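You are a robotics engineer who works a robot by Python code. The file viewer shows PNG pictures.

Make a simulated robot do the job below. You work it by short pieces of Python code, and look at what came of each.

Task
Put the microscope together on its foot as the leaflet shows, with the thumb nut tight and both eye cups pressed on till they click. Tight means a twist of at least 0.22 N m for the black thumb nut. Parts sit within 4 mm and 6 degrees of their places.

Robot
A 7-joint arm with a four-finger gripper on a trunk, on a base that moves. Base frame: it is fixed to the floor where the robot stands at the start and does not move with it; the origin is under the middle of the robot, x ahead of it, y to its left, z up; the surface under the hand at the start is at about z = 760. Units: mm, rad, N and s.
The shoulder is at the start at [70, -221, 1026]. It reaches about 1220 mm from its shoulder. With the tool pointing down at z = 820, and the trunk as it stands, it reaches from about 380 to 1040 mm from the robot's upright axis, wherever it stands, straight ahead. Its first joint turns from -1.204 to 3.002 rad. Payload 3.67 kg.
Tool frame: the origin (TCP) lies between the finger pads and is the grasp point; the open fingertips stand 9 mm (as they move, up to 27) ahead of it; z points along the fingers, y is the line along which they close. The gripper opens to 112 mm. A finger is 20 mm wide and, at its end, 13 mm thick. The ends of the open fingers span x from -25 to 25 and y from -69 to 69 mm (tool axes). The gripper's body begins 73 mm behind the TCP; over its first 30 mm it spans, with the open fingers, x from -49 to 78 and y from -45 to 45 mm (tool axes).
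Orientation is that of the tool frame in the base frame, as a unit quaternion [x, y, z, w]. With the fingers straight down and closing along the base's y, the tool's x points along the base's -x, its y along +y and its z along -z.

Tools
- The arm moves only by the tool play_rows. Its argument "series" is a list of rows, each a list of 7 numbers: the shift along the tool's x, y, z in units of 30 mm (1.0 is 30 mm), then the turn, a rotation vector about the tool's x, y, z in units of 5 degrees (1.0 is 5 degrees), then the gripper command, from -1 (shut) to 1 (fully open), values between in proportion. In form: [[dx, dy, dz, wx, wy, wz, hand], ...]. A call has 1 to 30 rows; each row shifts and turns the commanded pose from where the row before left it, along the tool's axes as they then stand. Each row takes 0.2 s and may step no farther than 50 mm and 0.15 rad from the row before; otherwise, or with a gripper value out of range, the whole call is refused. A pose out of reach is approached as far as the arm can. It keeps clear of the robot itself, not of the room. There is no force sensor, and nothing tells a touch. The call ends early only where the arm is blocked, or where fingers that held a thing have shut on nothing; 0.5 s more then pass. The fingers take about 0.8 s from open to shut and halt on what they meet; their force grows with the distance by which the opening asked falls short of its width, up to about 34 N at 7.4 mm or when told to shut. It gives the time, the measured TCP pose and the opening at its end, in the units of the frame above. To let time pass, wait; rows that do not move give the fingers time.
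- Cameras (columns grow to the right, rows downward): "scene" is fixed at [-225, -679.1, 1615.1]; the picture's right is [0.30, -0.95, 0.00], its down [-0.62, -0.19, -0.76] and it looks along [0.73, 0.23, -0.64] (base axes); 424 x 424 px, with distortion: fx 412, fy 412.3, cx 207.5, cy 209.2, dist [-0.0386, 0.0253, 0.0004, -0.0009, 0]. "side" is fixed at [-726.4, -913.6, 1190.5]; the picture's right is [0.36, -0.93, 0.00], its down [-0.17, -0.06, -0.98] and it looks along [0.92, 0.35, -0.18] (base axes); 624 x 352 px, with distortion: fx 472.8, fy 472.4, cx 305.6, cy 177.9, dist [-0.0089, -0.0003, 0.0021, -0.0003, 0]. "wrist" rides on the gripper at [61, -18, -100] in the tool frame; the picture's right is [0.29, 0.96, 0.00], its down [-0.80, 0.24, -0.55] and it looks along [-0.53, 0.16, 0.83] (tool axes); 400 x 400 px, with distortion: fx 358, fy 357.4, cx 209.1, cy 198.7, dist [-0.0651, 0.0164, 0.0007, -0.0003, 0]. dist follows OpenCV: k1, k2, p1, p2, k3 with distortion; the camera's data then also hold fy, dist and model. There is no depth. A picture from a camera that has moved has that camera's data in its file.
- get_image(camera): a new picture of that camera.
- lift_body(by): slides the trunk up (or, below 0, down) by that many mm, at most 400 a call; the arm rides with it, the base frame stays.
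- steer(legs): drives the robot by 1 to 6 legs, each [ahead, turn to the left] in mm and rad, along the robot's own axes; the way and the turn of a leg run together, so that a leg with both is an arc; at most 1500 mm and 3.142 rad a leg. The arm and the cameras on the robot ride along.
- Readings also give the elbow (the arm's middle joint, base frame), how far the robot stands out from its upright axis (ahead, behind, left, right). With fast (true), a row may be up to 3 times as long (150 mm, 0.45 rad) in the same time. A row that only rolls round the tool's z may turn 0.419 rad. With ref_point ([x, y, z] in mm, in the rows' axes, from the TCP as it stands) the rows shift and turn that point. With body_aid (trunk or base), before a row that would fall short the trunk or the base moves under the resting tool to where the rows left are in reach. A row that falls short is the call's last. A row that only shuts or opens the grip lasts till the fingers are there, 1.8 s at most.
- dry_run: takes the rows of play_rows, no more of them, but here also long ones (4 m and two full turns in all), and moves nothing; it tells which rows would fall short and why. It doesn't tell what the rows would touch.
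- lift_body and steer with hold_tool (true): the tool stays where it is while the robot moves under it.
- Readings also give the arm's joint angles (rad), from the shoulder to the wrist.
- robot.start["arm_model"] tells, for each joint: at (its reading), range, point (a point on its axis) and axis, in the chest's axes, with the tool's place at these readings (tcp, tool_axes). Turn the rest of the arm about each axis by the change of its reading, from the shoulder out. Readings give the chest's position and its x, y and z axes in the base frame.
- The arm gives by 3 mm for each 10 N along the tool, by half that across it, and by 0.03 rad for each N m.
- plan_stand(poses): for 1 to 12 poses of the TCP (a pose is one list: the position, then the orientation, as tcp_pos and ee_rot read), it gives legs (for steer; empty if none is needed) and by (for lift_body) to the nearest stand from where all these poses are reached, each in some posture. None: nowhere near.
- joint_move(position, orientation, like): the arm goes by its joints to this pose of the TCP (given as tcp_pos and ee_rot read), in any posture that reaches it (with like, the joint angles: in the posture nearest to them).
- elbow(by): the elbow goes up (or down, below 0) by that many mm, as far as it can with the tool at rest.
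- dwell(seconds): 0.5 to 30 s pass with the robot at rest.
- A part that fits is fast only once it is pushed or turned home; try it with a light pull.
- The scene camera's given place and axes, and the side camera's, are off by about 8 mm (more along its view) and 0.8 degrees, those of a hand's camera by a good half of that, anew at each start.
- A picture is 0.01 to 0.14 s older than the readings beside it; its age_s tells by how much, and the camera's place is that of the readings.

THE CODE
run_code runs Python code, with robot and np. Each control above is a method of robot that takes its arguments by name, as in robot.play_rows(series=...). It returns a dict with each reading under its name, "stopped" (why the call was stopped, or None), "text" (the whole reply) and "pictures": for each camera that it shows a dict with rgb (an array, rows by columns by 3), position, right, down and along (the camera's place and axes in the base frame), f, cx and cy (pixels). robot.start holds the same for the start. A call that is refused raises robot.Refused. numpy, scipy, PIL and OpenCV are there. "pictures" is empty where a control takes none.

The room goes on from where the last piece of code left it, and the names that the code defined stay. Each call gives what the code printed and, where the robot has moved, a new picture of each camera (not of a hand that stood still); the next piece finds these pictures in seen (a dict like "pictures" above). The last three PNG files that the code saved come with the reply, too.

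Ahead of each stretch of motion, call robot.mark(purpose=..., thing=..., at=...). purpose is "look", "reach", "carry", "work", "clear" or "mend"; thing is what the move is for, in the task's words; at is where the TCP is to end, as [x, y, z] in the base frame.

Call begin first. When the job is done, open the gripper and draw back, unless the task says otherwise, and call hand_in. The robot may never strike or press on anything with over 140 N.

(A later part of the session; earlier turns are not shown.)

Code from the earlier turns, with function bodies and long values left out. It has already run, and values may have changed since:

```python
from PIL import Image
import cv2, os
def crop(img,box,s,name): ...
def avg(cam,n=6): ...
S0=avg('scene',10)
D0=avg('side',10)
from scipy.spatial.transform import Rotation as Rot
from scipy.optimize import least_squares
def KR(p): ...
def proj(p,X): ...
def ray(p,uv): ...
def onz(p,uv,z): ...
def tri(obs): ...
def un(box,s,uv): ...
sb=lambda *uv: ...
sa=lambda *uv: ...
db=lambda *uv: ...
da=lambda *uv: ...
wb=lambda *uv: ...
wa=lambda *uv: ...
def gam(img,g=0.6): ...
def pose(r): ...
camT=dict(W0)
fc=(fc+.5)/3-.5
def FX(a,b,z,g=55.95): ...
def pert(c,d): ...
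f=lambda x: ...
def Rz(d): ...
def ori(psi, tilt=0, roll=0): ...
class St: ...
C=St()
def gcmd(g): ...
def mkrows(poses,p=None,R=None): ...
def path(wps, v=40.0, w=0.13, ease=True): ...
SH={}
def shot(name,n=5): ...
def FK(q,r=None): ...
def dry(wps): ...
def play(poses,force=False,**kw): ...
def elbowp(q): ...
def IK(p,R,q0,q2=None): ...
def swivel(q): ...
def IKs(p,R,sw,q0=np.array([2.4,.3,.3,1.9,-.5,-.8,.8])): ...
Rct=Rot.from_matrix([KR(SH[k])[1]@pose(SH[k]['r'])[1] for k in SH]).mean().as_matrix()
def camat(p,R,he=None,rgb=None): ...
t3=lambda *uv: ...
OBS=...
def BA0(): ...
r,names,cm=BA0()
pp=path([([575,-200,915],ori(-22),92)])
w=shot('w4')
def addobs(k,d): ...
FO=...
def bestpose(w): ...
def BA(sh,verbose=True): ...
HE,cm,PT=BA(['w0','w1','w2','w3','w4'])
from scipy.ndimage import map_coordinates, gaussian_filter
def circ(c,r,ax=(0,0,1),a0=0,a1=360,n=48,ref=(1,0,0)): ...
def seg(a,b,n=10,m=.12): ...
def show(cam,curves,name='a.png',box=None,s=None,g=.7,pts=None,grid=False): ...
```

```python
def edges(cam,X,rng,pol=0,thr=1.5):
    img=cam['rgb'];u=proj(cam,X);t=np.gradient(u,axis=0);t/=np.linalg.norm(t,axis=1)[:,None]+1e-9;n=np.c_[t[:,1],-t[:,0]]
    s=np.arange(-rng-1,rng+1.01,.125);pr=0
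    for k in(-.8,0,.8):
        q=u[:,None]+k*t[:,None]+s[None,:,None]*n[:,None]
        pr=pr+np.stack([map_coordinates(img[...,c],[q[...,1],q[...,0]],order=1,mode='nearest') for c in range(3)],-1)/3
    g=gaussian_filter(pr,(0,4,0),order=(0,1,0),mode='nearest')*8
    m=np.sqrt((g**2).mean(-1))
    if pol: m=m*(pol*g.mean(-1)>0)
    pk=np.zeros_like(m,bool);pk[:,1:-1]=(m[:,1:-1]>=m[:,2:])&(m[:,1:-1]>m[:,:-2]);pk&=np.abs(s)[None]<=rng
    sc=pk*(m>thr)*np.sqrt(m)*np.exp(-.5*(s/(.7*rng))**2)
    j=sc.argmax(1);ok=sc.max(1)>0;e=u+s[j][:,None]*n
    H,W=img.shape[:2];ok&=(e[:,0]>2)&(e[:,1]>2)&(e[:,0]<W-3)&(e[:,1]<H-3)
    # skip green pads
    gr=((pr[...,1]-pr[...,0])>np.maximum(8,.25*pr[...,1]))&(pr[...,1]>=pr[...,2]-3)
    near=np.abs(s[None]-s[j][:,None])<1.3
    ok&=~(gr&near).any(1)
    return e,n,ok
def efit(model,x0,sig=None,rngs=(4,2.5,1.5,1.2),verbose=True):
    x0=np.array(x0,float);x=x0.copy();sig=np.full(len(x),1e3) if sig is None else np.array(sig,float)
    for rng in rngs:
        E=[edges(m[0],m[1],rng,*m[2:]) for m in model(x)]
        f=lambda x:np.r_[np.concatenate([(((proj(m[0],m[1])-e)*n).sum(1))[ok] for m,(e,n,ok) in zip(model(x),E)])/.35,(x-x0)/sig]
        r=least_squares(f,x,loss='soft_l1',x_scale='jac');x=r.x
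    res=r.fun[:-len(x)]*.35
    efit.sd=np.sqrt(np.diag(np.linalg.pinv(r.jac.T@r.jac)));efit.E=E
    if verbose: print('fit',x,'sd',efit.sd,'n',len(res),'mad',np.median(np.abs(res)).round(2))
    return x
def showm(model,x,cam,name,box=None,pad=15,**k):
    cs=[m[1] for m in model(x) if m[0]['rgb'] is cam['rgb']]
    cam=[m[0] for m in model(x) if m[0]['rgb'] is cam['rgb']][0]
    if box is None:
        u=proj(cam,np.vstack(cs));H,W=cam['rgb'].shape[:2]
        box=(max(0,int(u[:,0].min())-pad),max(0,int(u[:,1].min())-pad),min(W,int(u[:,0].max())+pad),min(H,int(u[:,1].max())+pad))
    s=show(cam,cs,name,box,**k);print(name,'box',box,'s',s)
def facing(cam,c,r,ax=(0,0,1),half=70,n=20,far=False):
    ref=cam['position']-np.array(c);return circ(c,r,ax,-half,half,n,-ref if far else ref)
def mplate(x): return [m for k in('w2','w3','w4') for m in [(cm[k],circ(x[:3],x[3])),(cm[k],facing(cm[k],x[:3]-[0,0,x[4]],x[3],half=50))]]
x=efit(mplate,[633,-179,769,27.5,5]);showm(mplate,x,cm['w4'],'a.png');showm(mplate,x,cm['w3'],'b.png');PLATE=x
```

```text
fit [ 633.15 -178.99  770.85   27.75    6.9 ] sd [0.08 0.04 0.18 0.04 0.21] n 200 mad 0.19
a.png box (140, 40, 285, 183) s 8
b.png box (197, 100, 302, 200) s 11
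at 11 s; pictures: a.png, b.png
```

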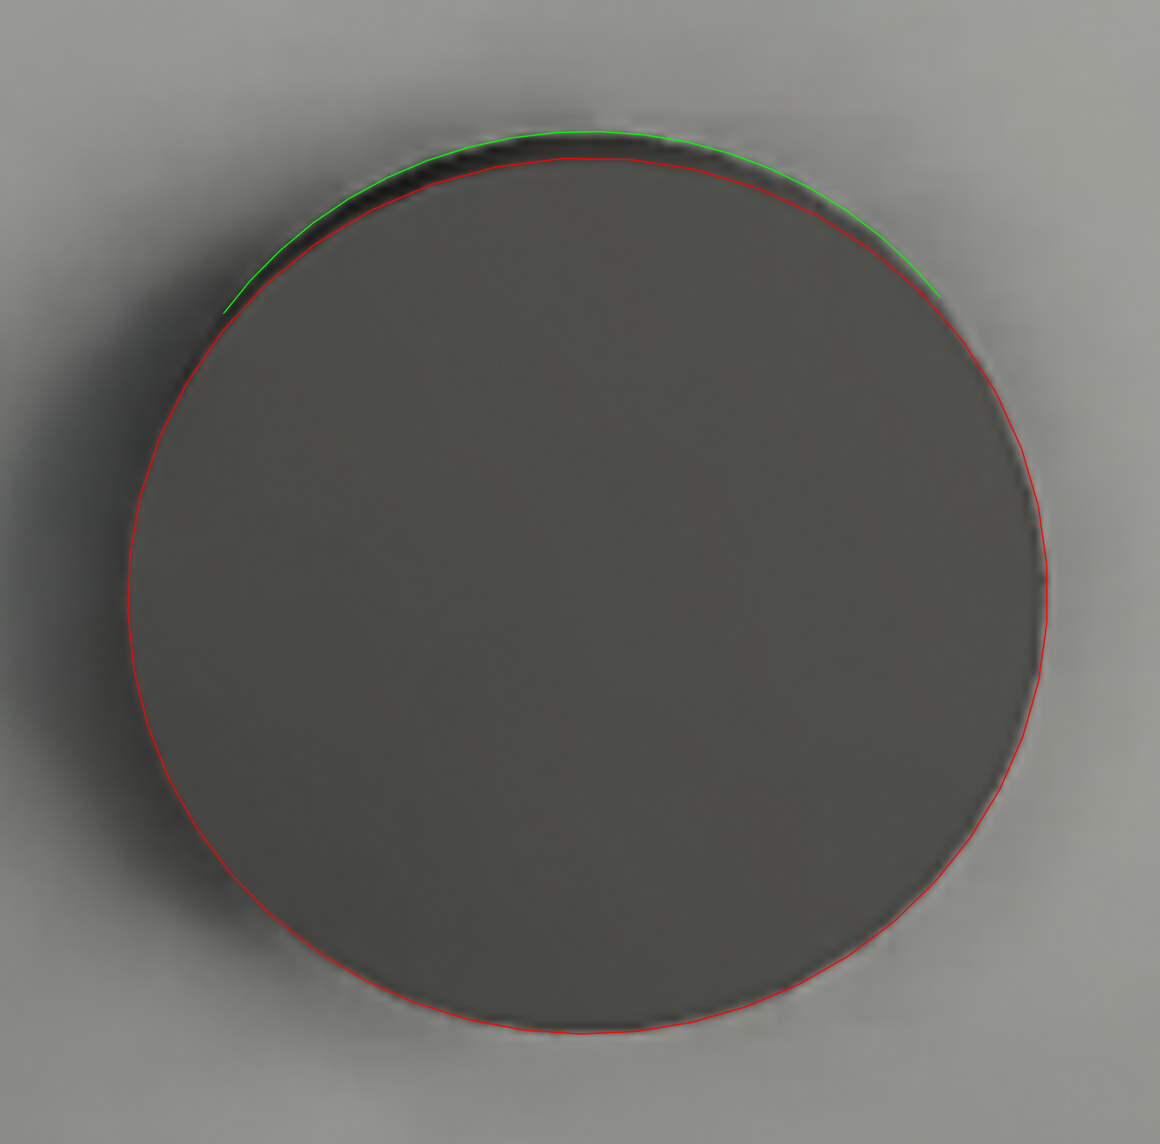

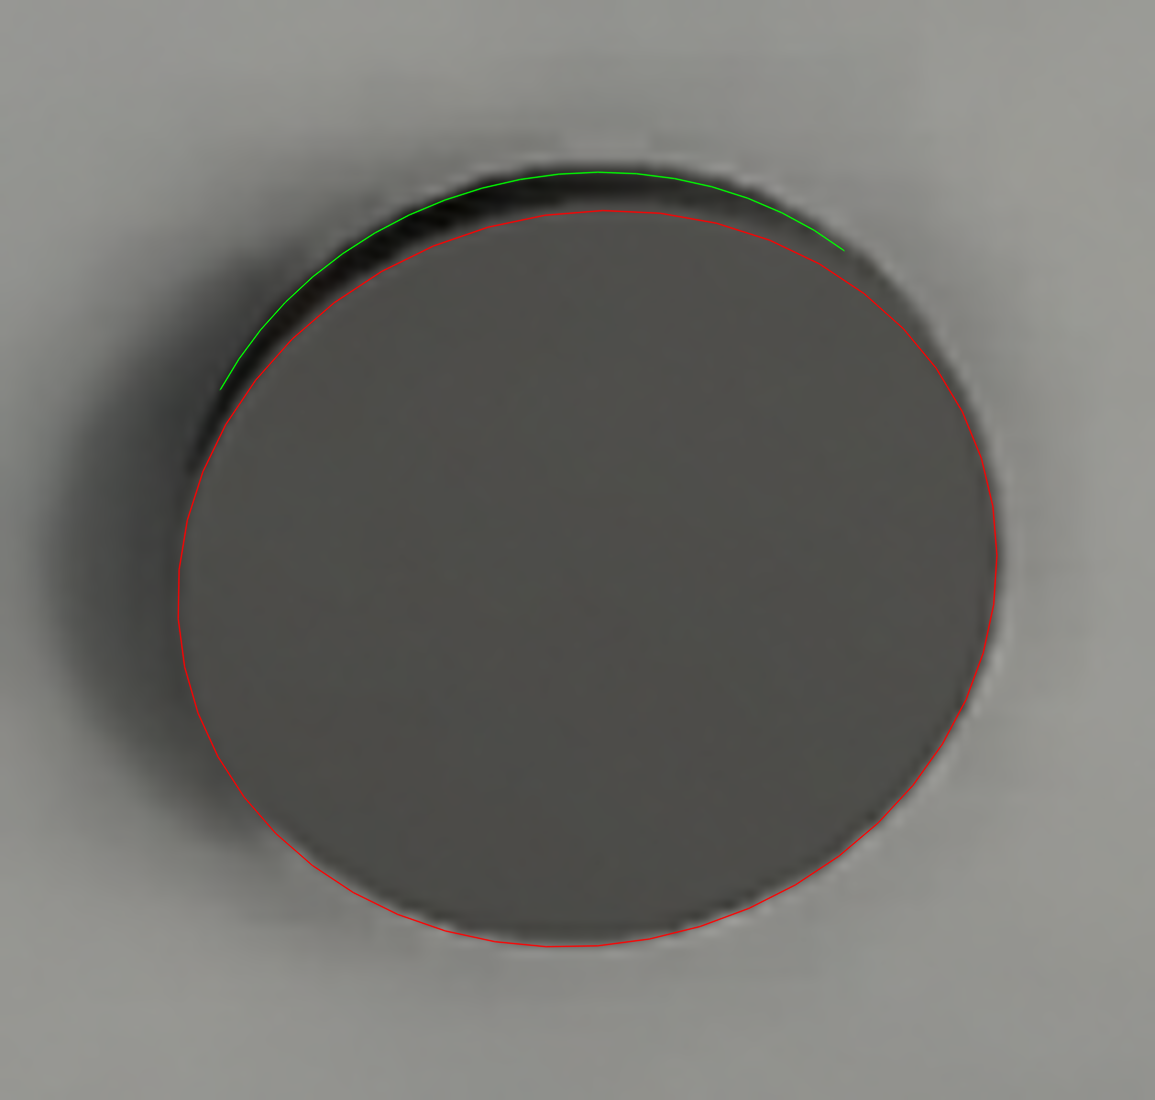

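```python
def tipz(g): return 26.4-57.4*(1-np.sqrt(1-((g/2-14.7)/57.4)**2))
def grip(g,P=None,n=1):
    p,R=(C.p,C.R) if P is None else P[-1][:2]
    return [(p.copy(),R.copy(),g)]*n
def wcam(k):
    p,R=bestpose(SH[k]);cm[k]=camat(p,R,rgb=SH[k]['rgb']);return cm[k]
def tcam(k): return camat(np.zeros(3),np.eye(3),rgb=SH[k]['rgb'])
def look(k,name='a.png',g=.7):
    w=shot(k);wcam(k)
    if name: crop(gam(w['rgb'],g),(0,0,400,400),3,name)
del OBS['plate']
robot.mark(purpose='reach',thing='stage plate',at=[633.2,-179,790])
P=path([([633.2,-179,790],ori(-24),72)],v=25)
play(P+grip(44,P));look('w5')
```

```text
t 12.3 tcp [ 634.3 -180.8  789.4] err [ 1.1 -1.8 -0.6] rot err(deg,base) [ 0.11 -0.02 -0.01] gap 54.6 q [2.258, 0.164, 0.202, 2.049, -0.866, -0.342, 1.258]
w5 cam in tool(read) [ 60.47 -17.75 -97.91] (cmd) [ 58.69 -19.13 -97.3 ]
at 12 s; pictures: scene, wrist, side, a.png
```

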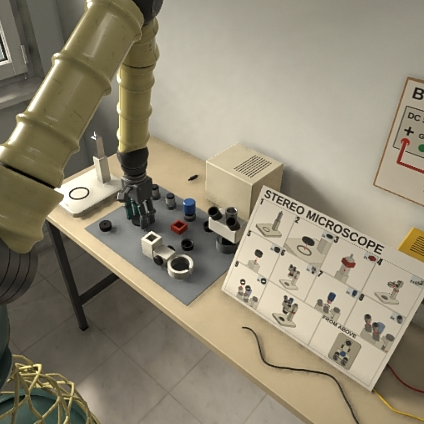

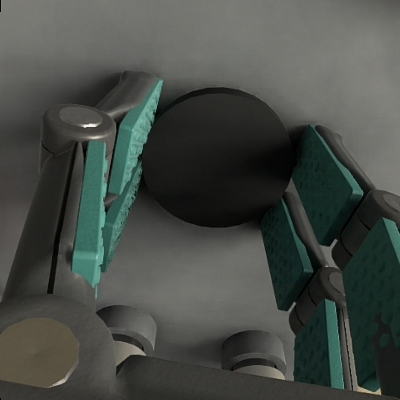

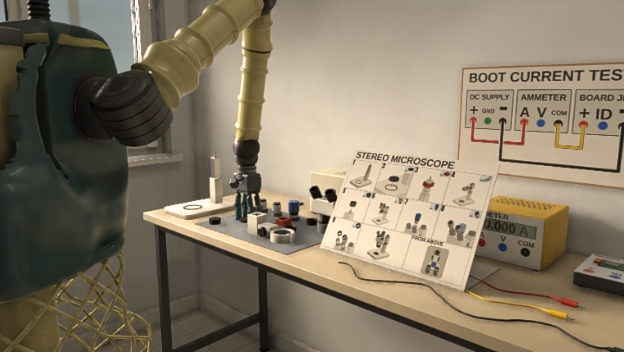

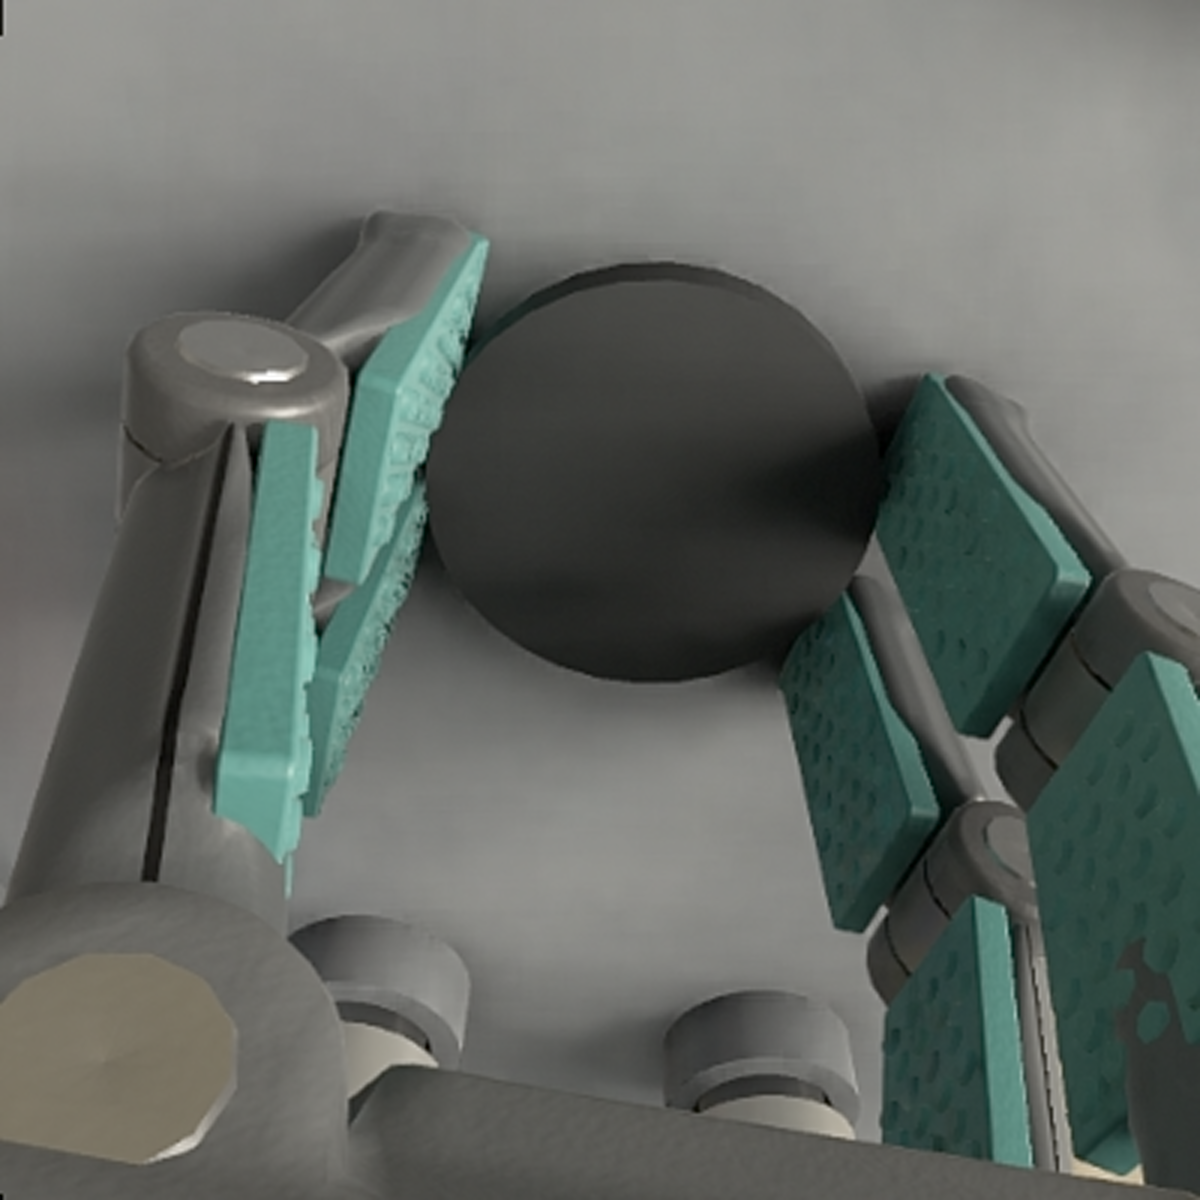

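```python
tc=tcam('w5')
m=lambda x:[(tc,circ(x[:3],27.8)),(tc,facing(tc,x[:3]+[0,0,x[3]],27.8,half=50))]
x=efit(m,[0,0,19,7])
robot.mark(purpose='carry',thing='stage plate',at=[676,66,805])
play(path([([630,-165,840],),([625,0,880],ori(-24))]));look('w6','a.png')
play(path([([672,66,845],)]));look('w7','b.png')
```

```text
fit [ 0.65 -0.24 19.53  6.88] sd [0.06 0.04 0.11 0.2 ] n 52 mad 0.09
t 14.2 tcp [625.3  -0.7 880.1] err [ 0.3 -0.7  0.1] rot err(deg,base) [ 0.11 -0.02 -0.01] gap 54.6 q [2.363, 0.003, 0.475, 2.007, -0.702, -0.524, 1.401]
w6 cam in tool(read) [ 61.91 -16.97 -99.01] (cmd) [ 61.32 -17.67 -99.1 ]
t 15.4 tcp [672.3  66.3 844.5] err [ 0.3  0.3 -0.5] rot err(deg,base) [ 0.11 -0.02 -0.01] gap 54.6 q [2.239, -0.084, 0.517, 1.817, -0.675, -0.578, 1.407]
w7 cam in tool(read) [ 59.87 -17.38 -98.01] (cmd) [ 59.68 -17.16 -97.5 ]
at 15 s; pictures: scene, wrist, side, a.png, b.png
```

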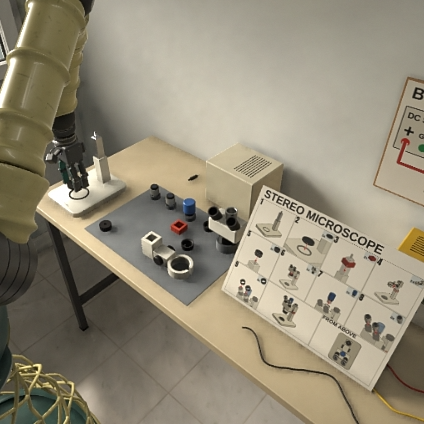

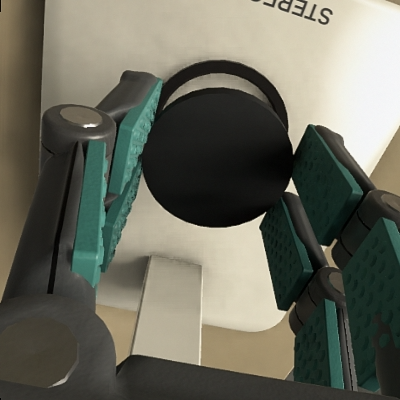

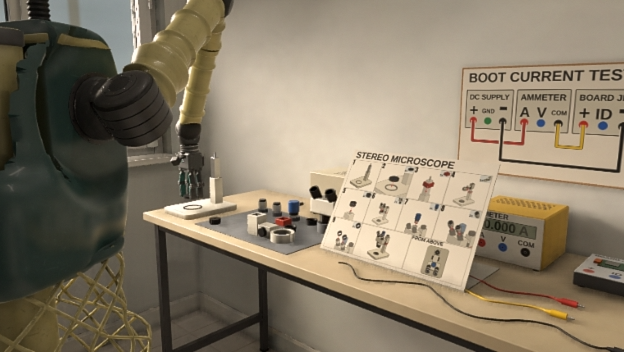

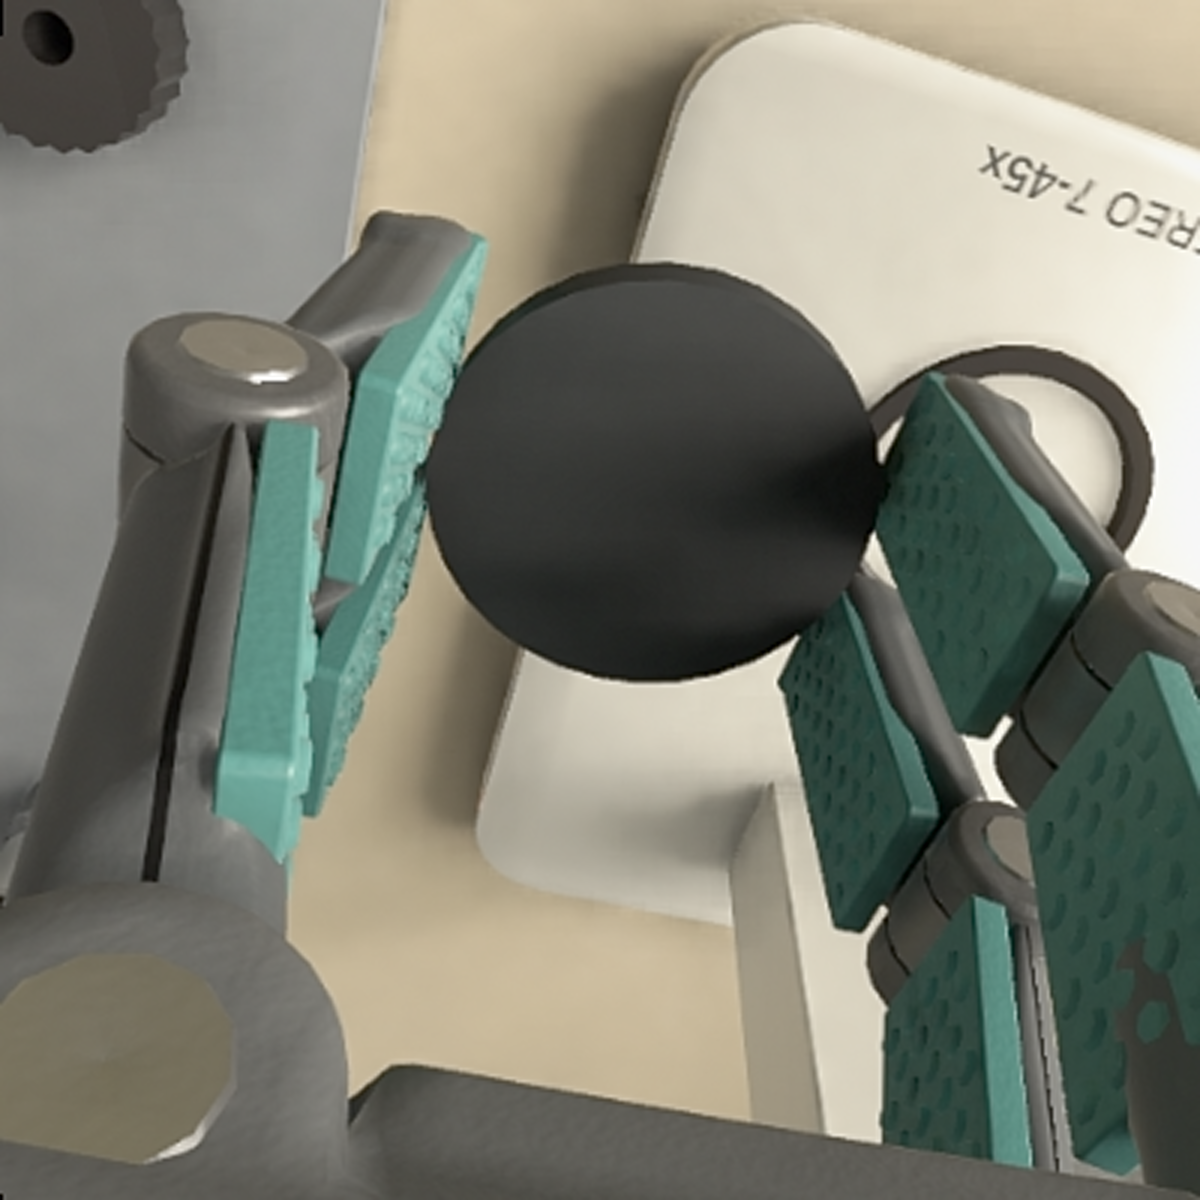

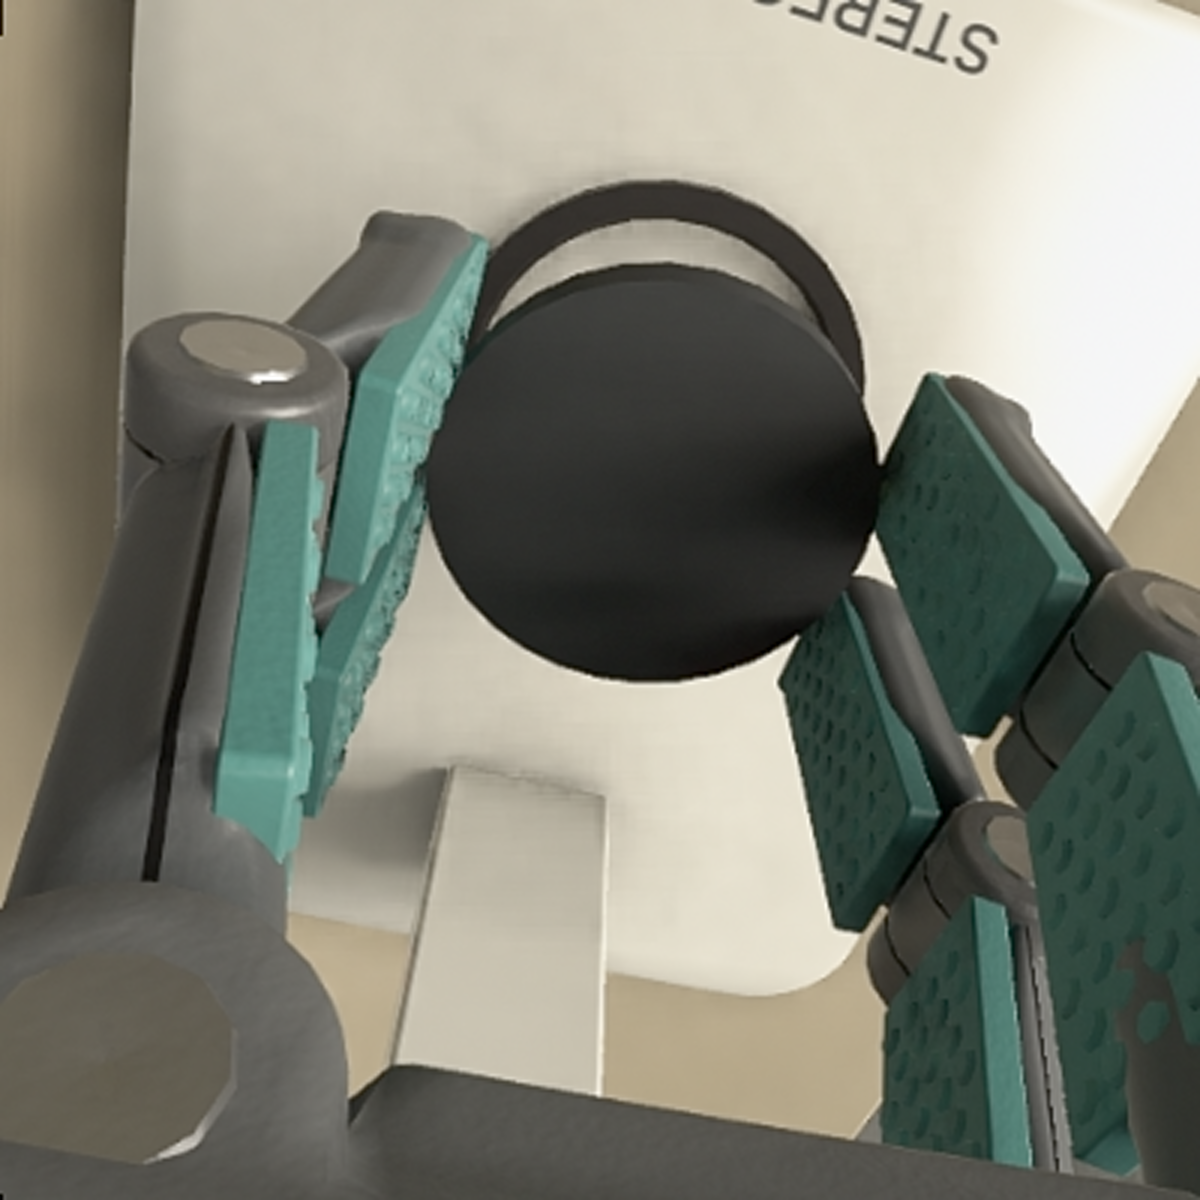

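```python
def arcvis(cam,c,r,u0,u1,n=25):
    # arc (counter-clockwise from above) between two picture points
    a=[np.degrees(np.arctan2(*(onz(cam,u,c[2])-c)[1::-1])) for u in(u0,u1)]
    if a[1]<a[0]:a[1]+=360
    return a
c0=np.array([676,66,779.])
print([onz(cm['w7'],t3(*u),779) for u in[(655,180),(655,219),(864,380),(490,255)]],[onz(cm['w6'],t3(*u),779) for u in[(1010,345),(1154,470),(1120,470),(875,410)]])
a7=arcvis(cm['w7'],c0,30,t3(820,290),t3(505,270));a6=arcvis(cm['w6'],c0,30,t3(1125,530),t3(990,362));print(a6,a7)
def mring(x):
    return [(cm[k],circ(x[:3],r,a0=a[0],a1=a[1],n=25),pol) for k,a in(('w6',a6),('w7',a7)) for r,pol in((x[3],-1),(x[4],1))]
x=efit(mring,[676,66,779,34,28.5],rngs=(10,6,3,1.5));showm(mring,x,cm['w6'],'a.png');showm(mring,x,cm['w7'],'b.png');RING=x
print(tri([(cm['w6'],t3(772,783)),(cm['w7'],t3(452,765))]))
for k,u0,u1 in(('w7',(136,10),(118,520)),('w7',(1198,387),(1112,534)),('w6',(850,32),(1198,155)),('w7',(452,765),(606,798)),('w6',(680,110),(485,800))):
    a,b=onz(cm[k],t3(*u0),x[2]),onz(cm[k],t3(*u1),x[2]);print(a,b,np.degrees(np.arctan2(*(b-a)[1::-1])))
```

```text
[array([643.37,  70.39, 779.  ]), array([648.94,  69.78, 779.  ]), array([678.15, 100.29, 779.  ]), array([651.19,  44.56, 779.  ])] [array([642.28,  68.47, 779.  ]), array([673.03, 100.4 , 779.  ]), array([672.22,  93.24, 779.  ]), array([652.94,  42.44, 779.  ])]
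[np.float64(69.93856612357601), np.float64(182.2700761450498)] [np.float64(115.87169912865157), np.float64(221.3641374193318)]
fit [677.47  66.41 777.53  34.16  28.38] sd [0.39 0.07 0.51 0.28 0.26] n 99 mad 0.25
a.png box (314, 100, 398, 192) s 13
b.png box (147, 44, 295, 116) s 8
(array([751.29,  17.15, 779.08]), array([-0.01,  0.23,  0.01, -0.18]))
[611.72   2.33 777.53] [688.88 -30.18 777.53] -22.847717919152053
[686.16 155.6  777.53] [713.09 144.61 777.53] -22.20825122643484
[584.12  38.91 777.53] [610.55 100.56 777.53] 66.79393183859517
[752.81  16.6  777.53] [765.75  46.68 777.53] 66.72680842227912
[593.13   9.48 777.53] [749.68 -55.66 777.53] -22.590621598082816
at 15 s; pictures: a.png, b.png
```

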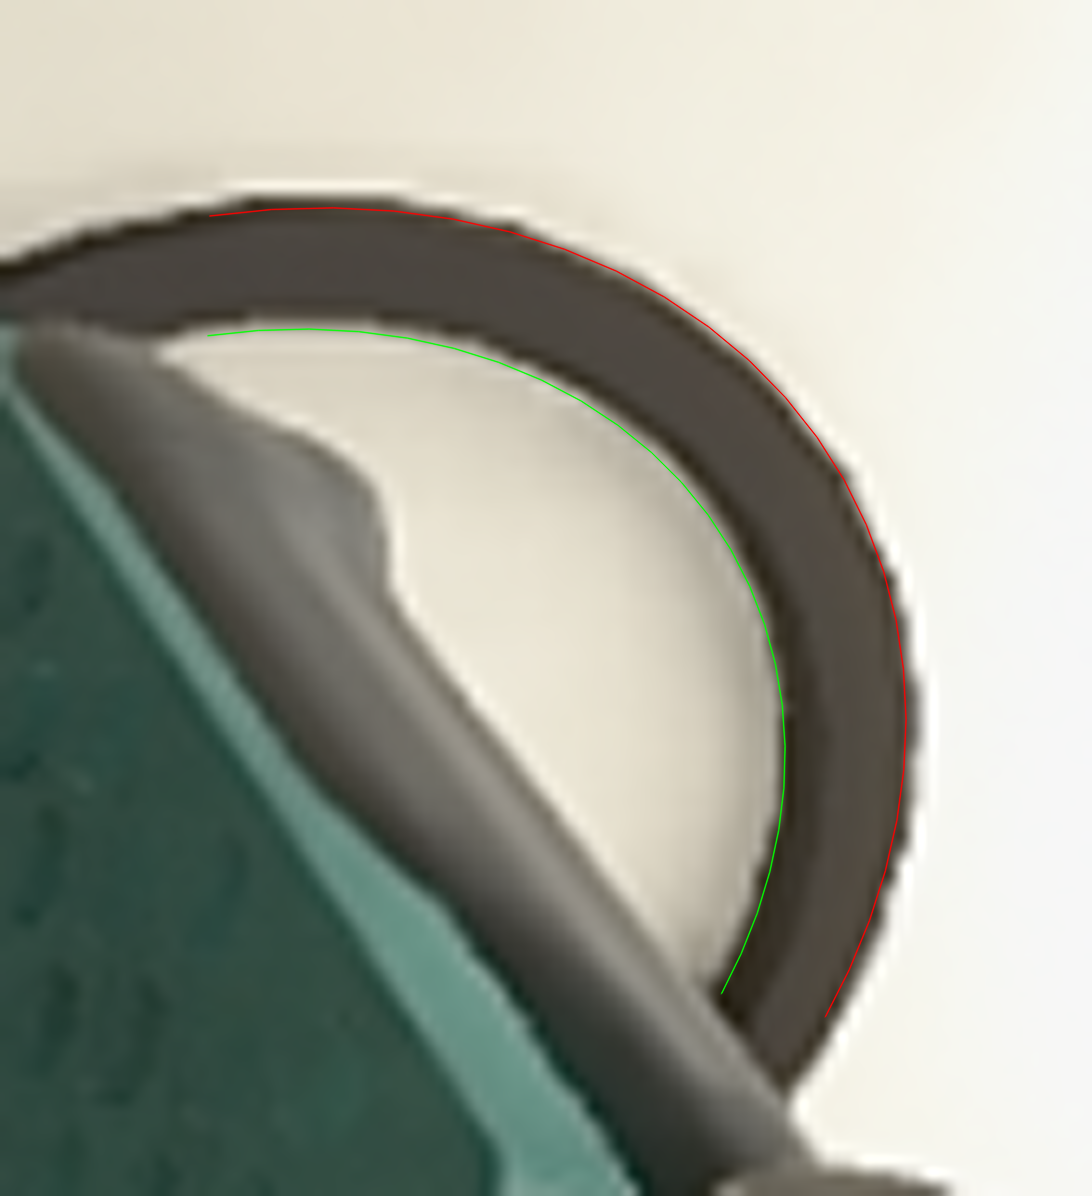

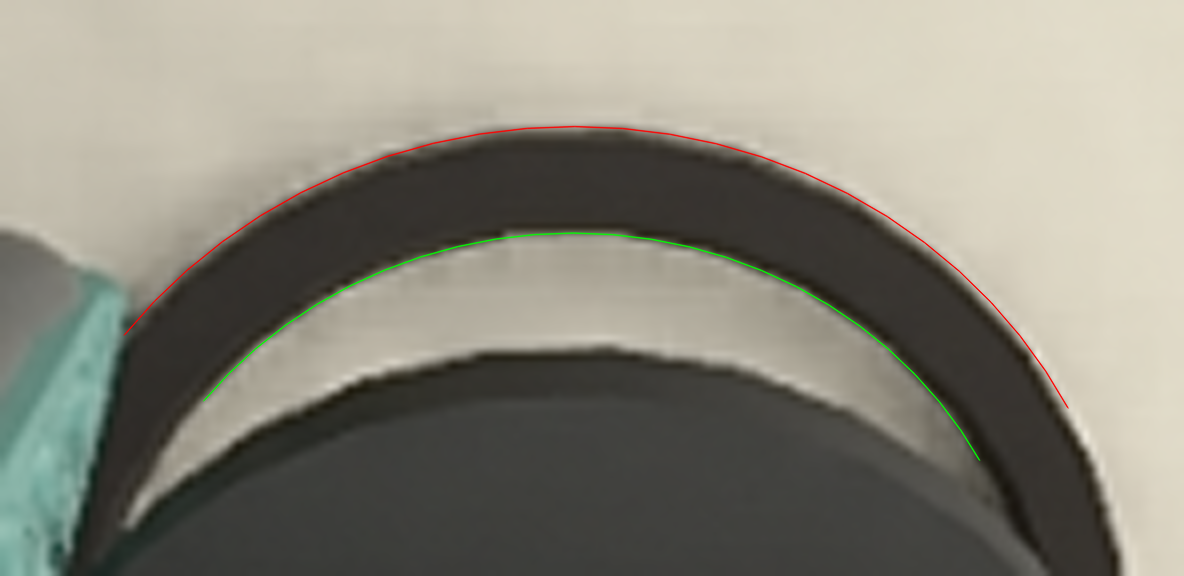

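```python
def sil(cam,c,r,h,a0,a1,n=25,inner=False,ax=(0,0,1),ref=(1,0,0)):
    # outline of a wall of height h below the top circle c
    ax=np.array(ax,float);X=circ(c,r,ax,a0,a1,n,ref);nr=(X-c)/r*(-1 if inner else 1)
    vis=((cam['position']-X)*nr).sum(1)>0
    return X-np.outer(vis*h,ax)
def mv(cam,d):
    c=dict(cam);c['position']=cam['position']+d[:3]
    return pert(cam,d) if len(d)==6 else c
def mring(x):
    c={'w6':mv(cm['w6'],x[6:9]),'w7':cm['w7']}
    out=[(c[k],sil(c[k],x[:3],r,x[5],a[0],a[1],inner=pol>0),pol) for k,a in(('w6',a6),('w7',a7)) for r,pol in((x[3],-1),(x[4],1))]
    out+=[(c['w6'],sil(c['w6'],x[:3],x[3],x[5],185,222,12),-1),(c['w7'],sil(c['w7'],x[:3],x[3],x[5],92,114,7),-1)]
    return out
x=efit(mring,[676,66,781,34,29,2.5,0,0,0],sig=[9,9,2,2,2,2,.6,.6,.6],rngs=(5,3,1.5));RING=x
print(x[:2]+100*np.array([np.cos(np.radians(-22.9)),np.sin(np.radians(-22.9))]))
tc=tcam('w7');m=lambda x:[(tc,circ(x[:3],27.8)),(tc,facing(tc,x[:3]+[0,0,x[3]],27.8,half=50))];xp=efit(m,[0,0,19,7])
```

```text
fit [677.35  66.33 779.44  33.87  28.59   2.62   0.38   0.05   0.05] sd [0.57 0.06 1.43 0.28 0.24 0.34 0.31 0.45 0.48] n 118 mad 0.13
[769.47  27.42]
fit [ 0.52 -0.19 19.82  6.99] sd [0.06 0.04 0.11 0.21] n 55 mad 0.09
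at 15 s; pictures: none, as the robot has not moved
```

```python
robot.mark(purpose='carry',thing='stage plate',at=[677.6,66.3,805])
play(path([([677.6,66.3,813],)],v=20));look('w8',None)
tc=tcam('w8')
def m(x): return [(tc,sil(tc,x[:3],33.87,2.6,a0,a1,16,ax=(0,0,-1)),-1) for a0,a1 in((-45,45),(140,220))]
x=efit(m,[0.5,0,33],rngs=(4,3,1.5))
show(tc,[q[1] for q in m(x)],'a.png',(120,60,320,260),g=.5)
```

```text
t 16.1 tcp [678.7  66.1 811.8] err [ 1.1 -0.2 -1.2] rot err(deg,base) [ 0.14  0.09 -0.01] gap 54.6 q [2.192, -0.108, 0.489, 1.789, -0.679, -0.545, 1.403]
w8 cam in tool(read) [ 61.2  -17.81 -98.18] (cmd) [ 59.88 -17.69 -97.1 ]
fit [ 1.09 -1.02 31.43] sd [0.09 0.1  0.46] n 18 mad 0.16
at 16 s; pictures: scene, wrist, side, a.png
```

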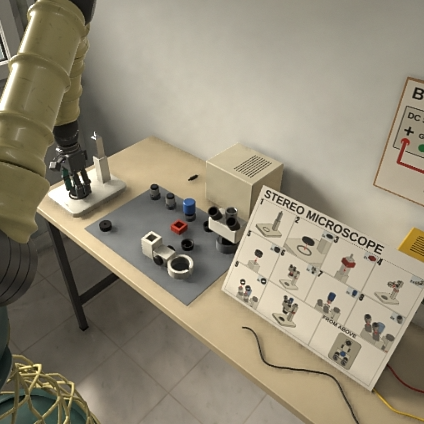

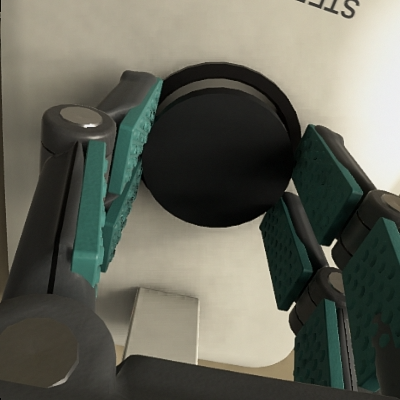

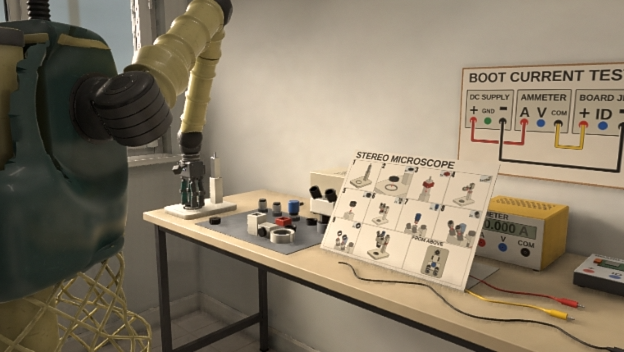

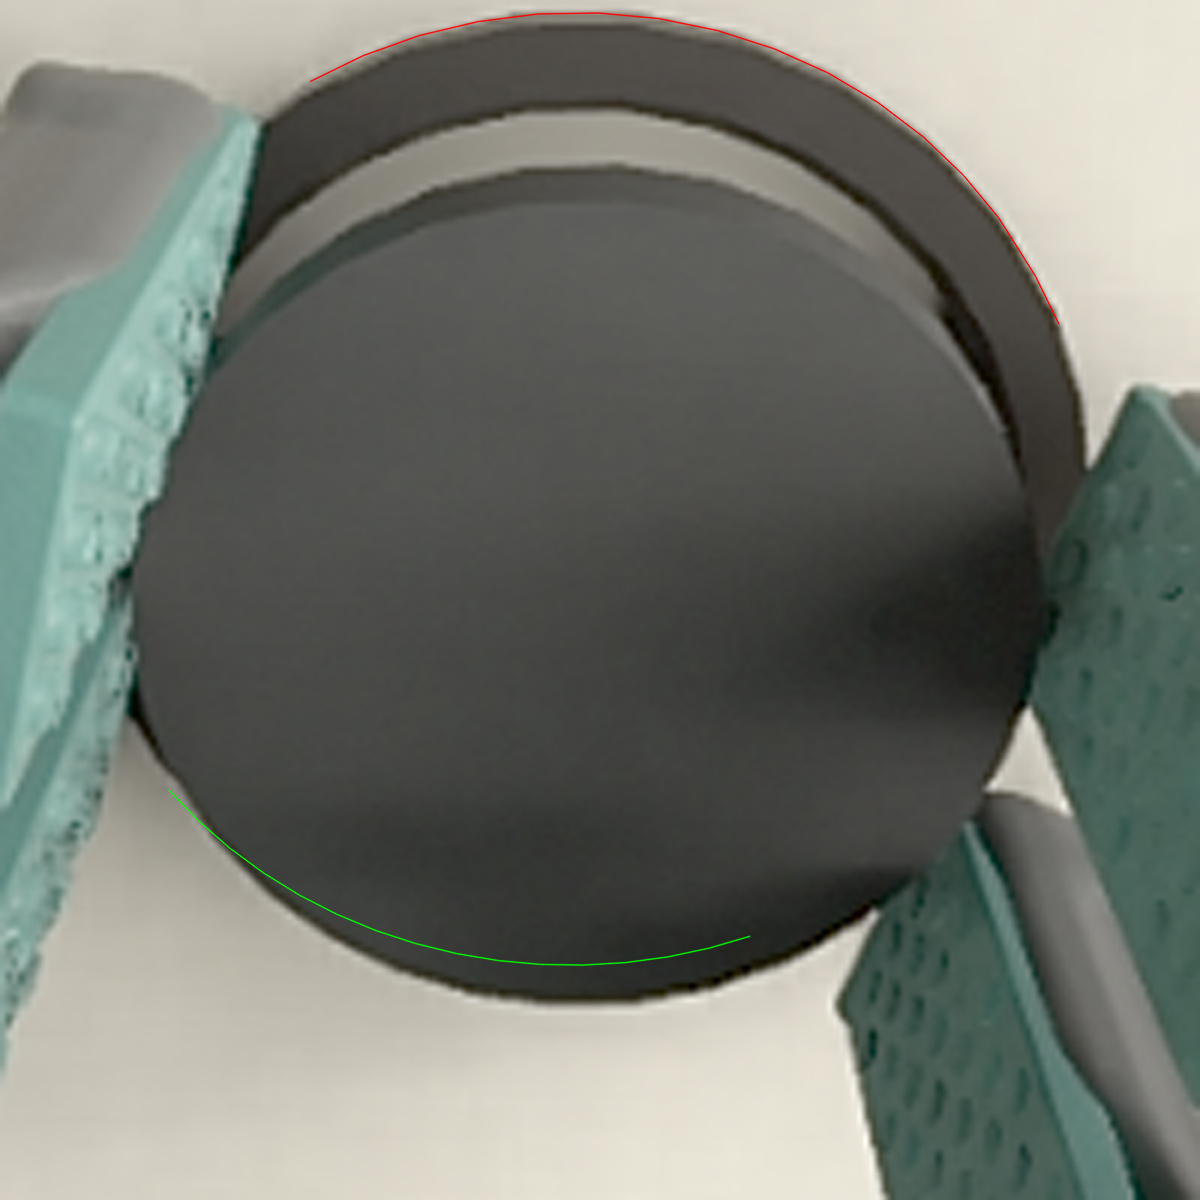

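```python
def mring2(x):
    c8=cm['w8'];c={'w6':mv(cm['w6'],x[6:9]+x[12:15]),'w7':mv(cm['w7'],x[9:12]+x[12:15])}
    out=[(c[k],sil(c[k],x[:3],r,x[5],a[0],a[1],inner=pol>0),pol) for k,a in(('w6',a6),('w7',a7)) for r,pol in((x[3],-1),(x[4],1))]
    out+=[(c['w6'],sil(c['w6'],x[:3],x[3],x[5],185,222,12),-1),(c['w7'],sil(c['w7'],x[:3],x[3],x[5],92,114,7),-1)]
    out+=[(c8,sil(c8,x[:3],x[3],x[5],90,208,35),-1),(c8,sil(c8,x[:3],x[4],x[5],120,212,25,inner=True),1),(c8,sil(c8,x[:3],x[3],x[5],281,290,5),-1)]
    return out
x=efit(mring2,np.r_[RING[:6],np.zeros(9)],sig=[9,9,2,2,2,2]+[.45]*9,rngs=(4,2,1.5));RING=x
showm(mring2,x,cm['w8'],'a.png',g=.5)
p,R=bestpose(SH['w8']);print(R.T@(x[:3]-p))
print(tri([(cm['w6'],t3(772,783)),(cm['w7'],t3(452,765)),(cm['w8'],np.array([140,287.3]))]))
```

```text
fit [676.99  65.93 779.06  33.91  28.62   2.53   0.11  -0.1   -0.07  -0.29  -0.14  -0.02  -0.15  -0.27  -0.09] sd [0.45 0.06 0.99 0.25 0.2  0.29 0.34 0.37 0.39 0.31 0.32 0.38 0.32 0.32 0.37] n 179 mad 0.13
a.png box (123, 46, 315, 198) s 6
[ 0.7  -0.68 33.58]
(array([751.98,  17.1 , 778.14]), array([-0.17,  0.03,  0.38, -0.39, -0.21,  0.32]))
at 16 s; pictures: a.png
```

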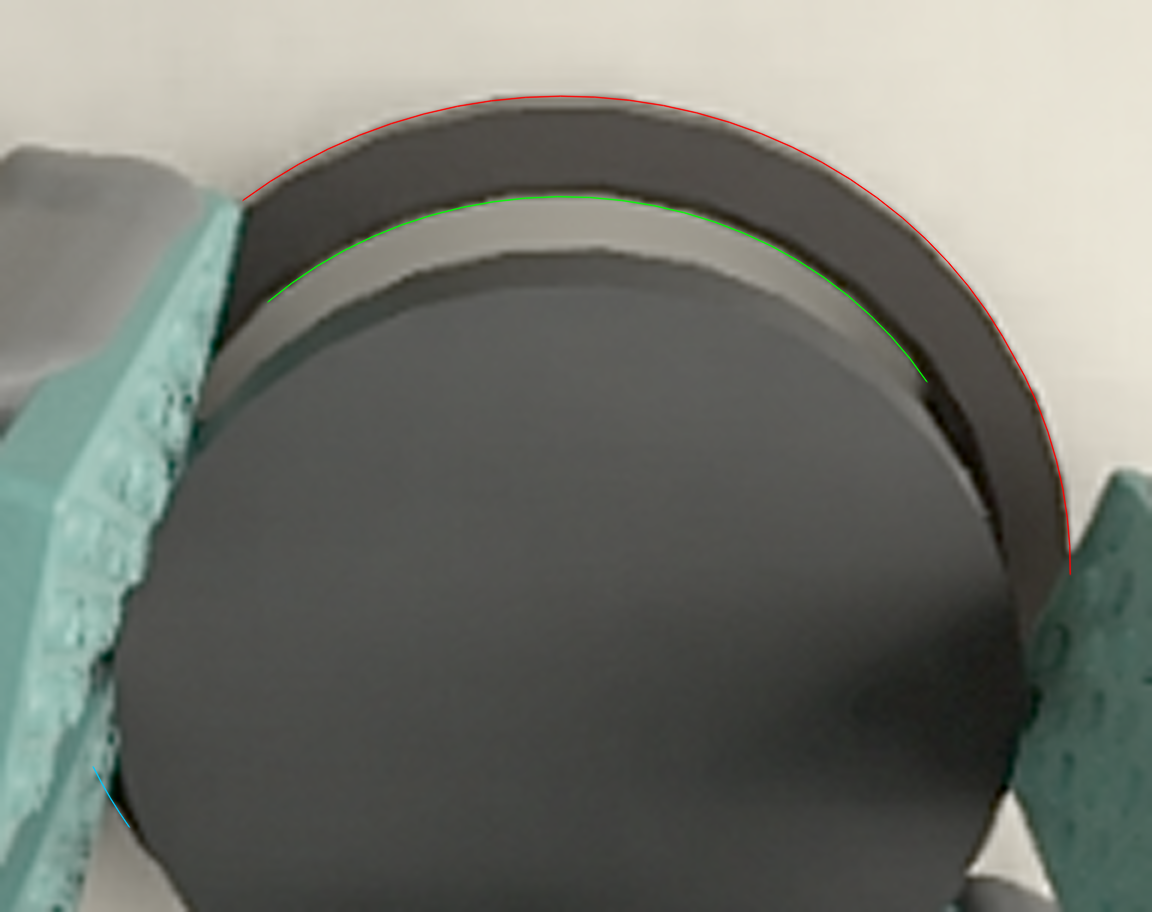

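```python
tp=C.p+C.R@[.3,-.55,8]
robot.mark(purpose='carry',thing='stage plate',at=tp.tolist())
play(path([(C.p+C.R@[.3,-.55,4],),(tp,)],v=4,ease=False))
robot.mark(purpose='clear',thing='stage plate',at=[660,40,880])
P=grip(68)
C.g=68.
play(P+path([(tp+[0,0,30],),([660,40,880],)],v=30));look('w9',None)
c=cm['w9']
m=lambda x:[(c,sil(c,np.r_[x[:2],RING[2]],RING[3],2.5,0,360,60),-1),(c,circ(x[2:5],27.8))]
x=efit(m,[677,66,677,66,784.5],rngs=(3,2,1.5));showm(m,x,c,'a.png',g=.45)
show(c,[],'b.png',(150,30,350,230),g=.45)
```

```text
t 16.9 tcp [677.1  66.  806.9] err [-0.    0.08  1.9 ] rot err(deg,base) [ 0.11 -0.02 -0.01] gap 54.6 q [2.187, -0.113, 0.482, 1.789, -0.681, -0.534, 1.405]
t 18.7 tcp [660.5  38.8 881.3] err [ 0.5 -1.2  1.3] rot err(deg,base) [ 0.2  -0.16 -0.01] gap 67.8 q [2.316, -0.031, 0.515, 1.888, -0.663, -0.59, 1.379]
w9 cam in tool(read) [ 61.58 -17.64 -97.95] (cmd) [ 60.75 -18.95 -99.1 ]
fit [676.83  66.44 676.27  66.18 784.42] sd [0.06 0.06 0.11 0.05 0.23] n 108 mad 0.25
a.png box (190, 45, 337, 187) s 8
at 19 s; pictures: scene, wrist, side, a.png, b.png
```

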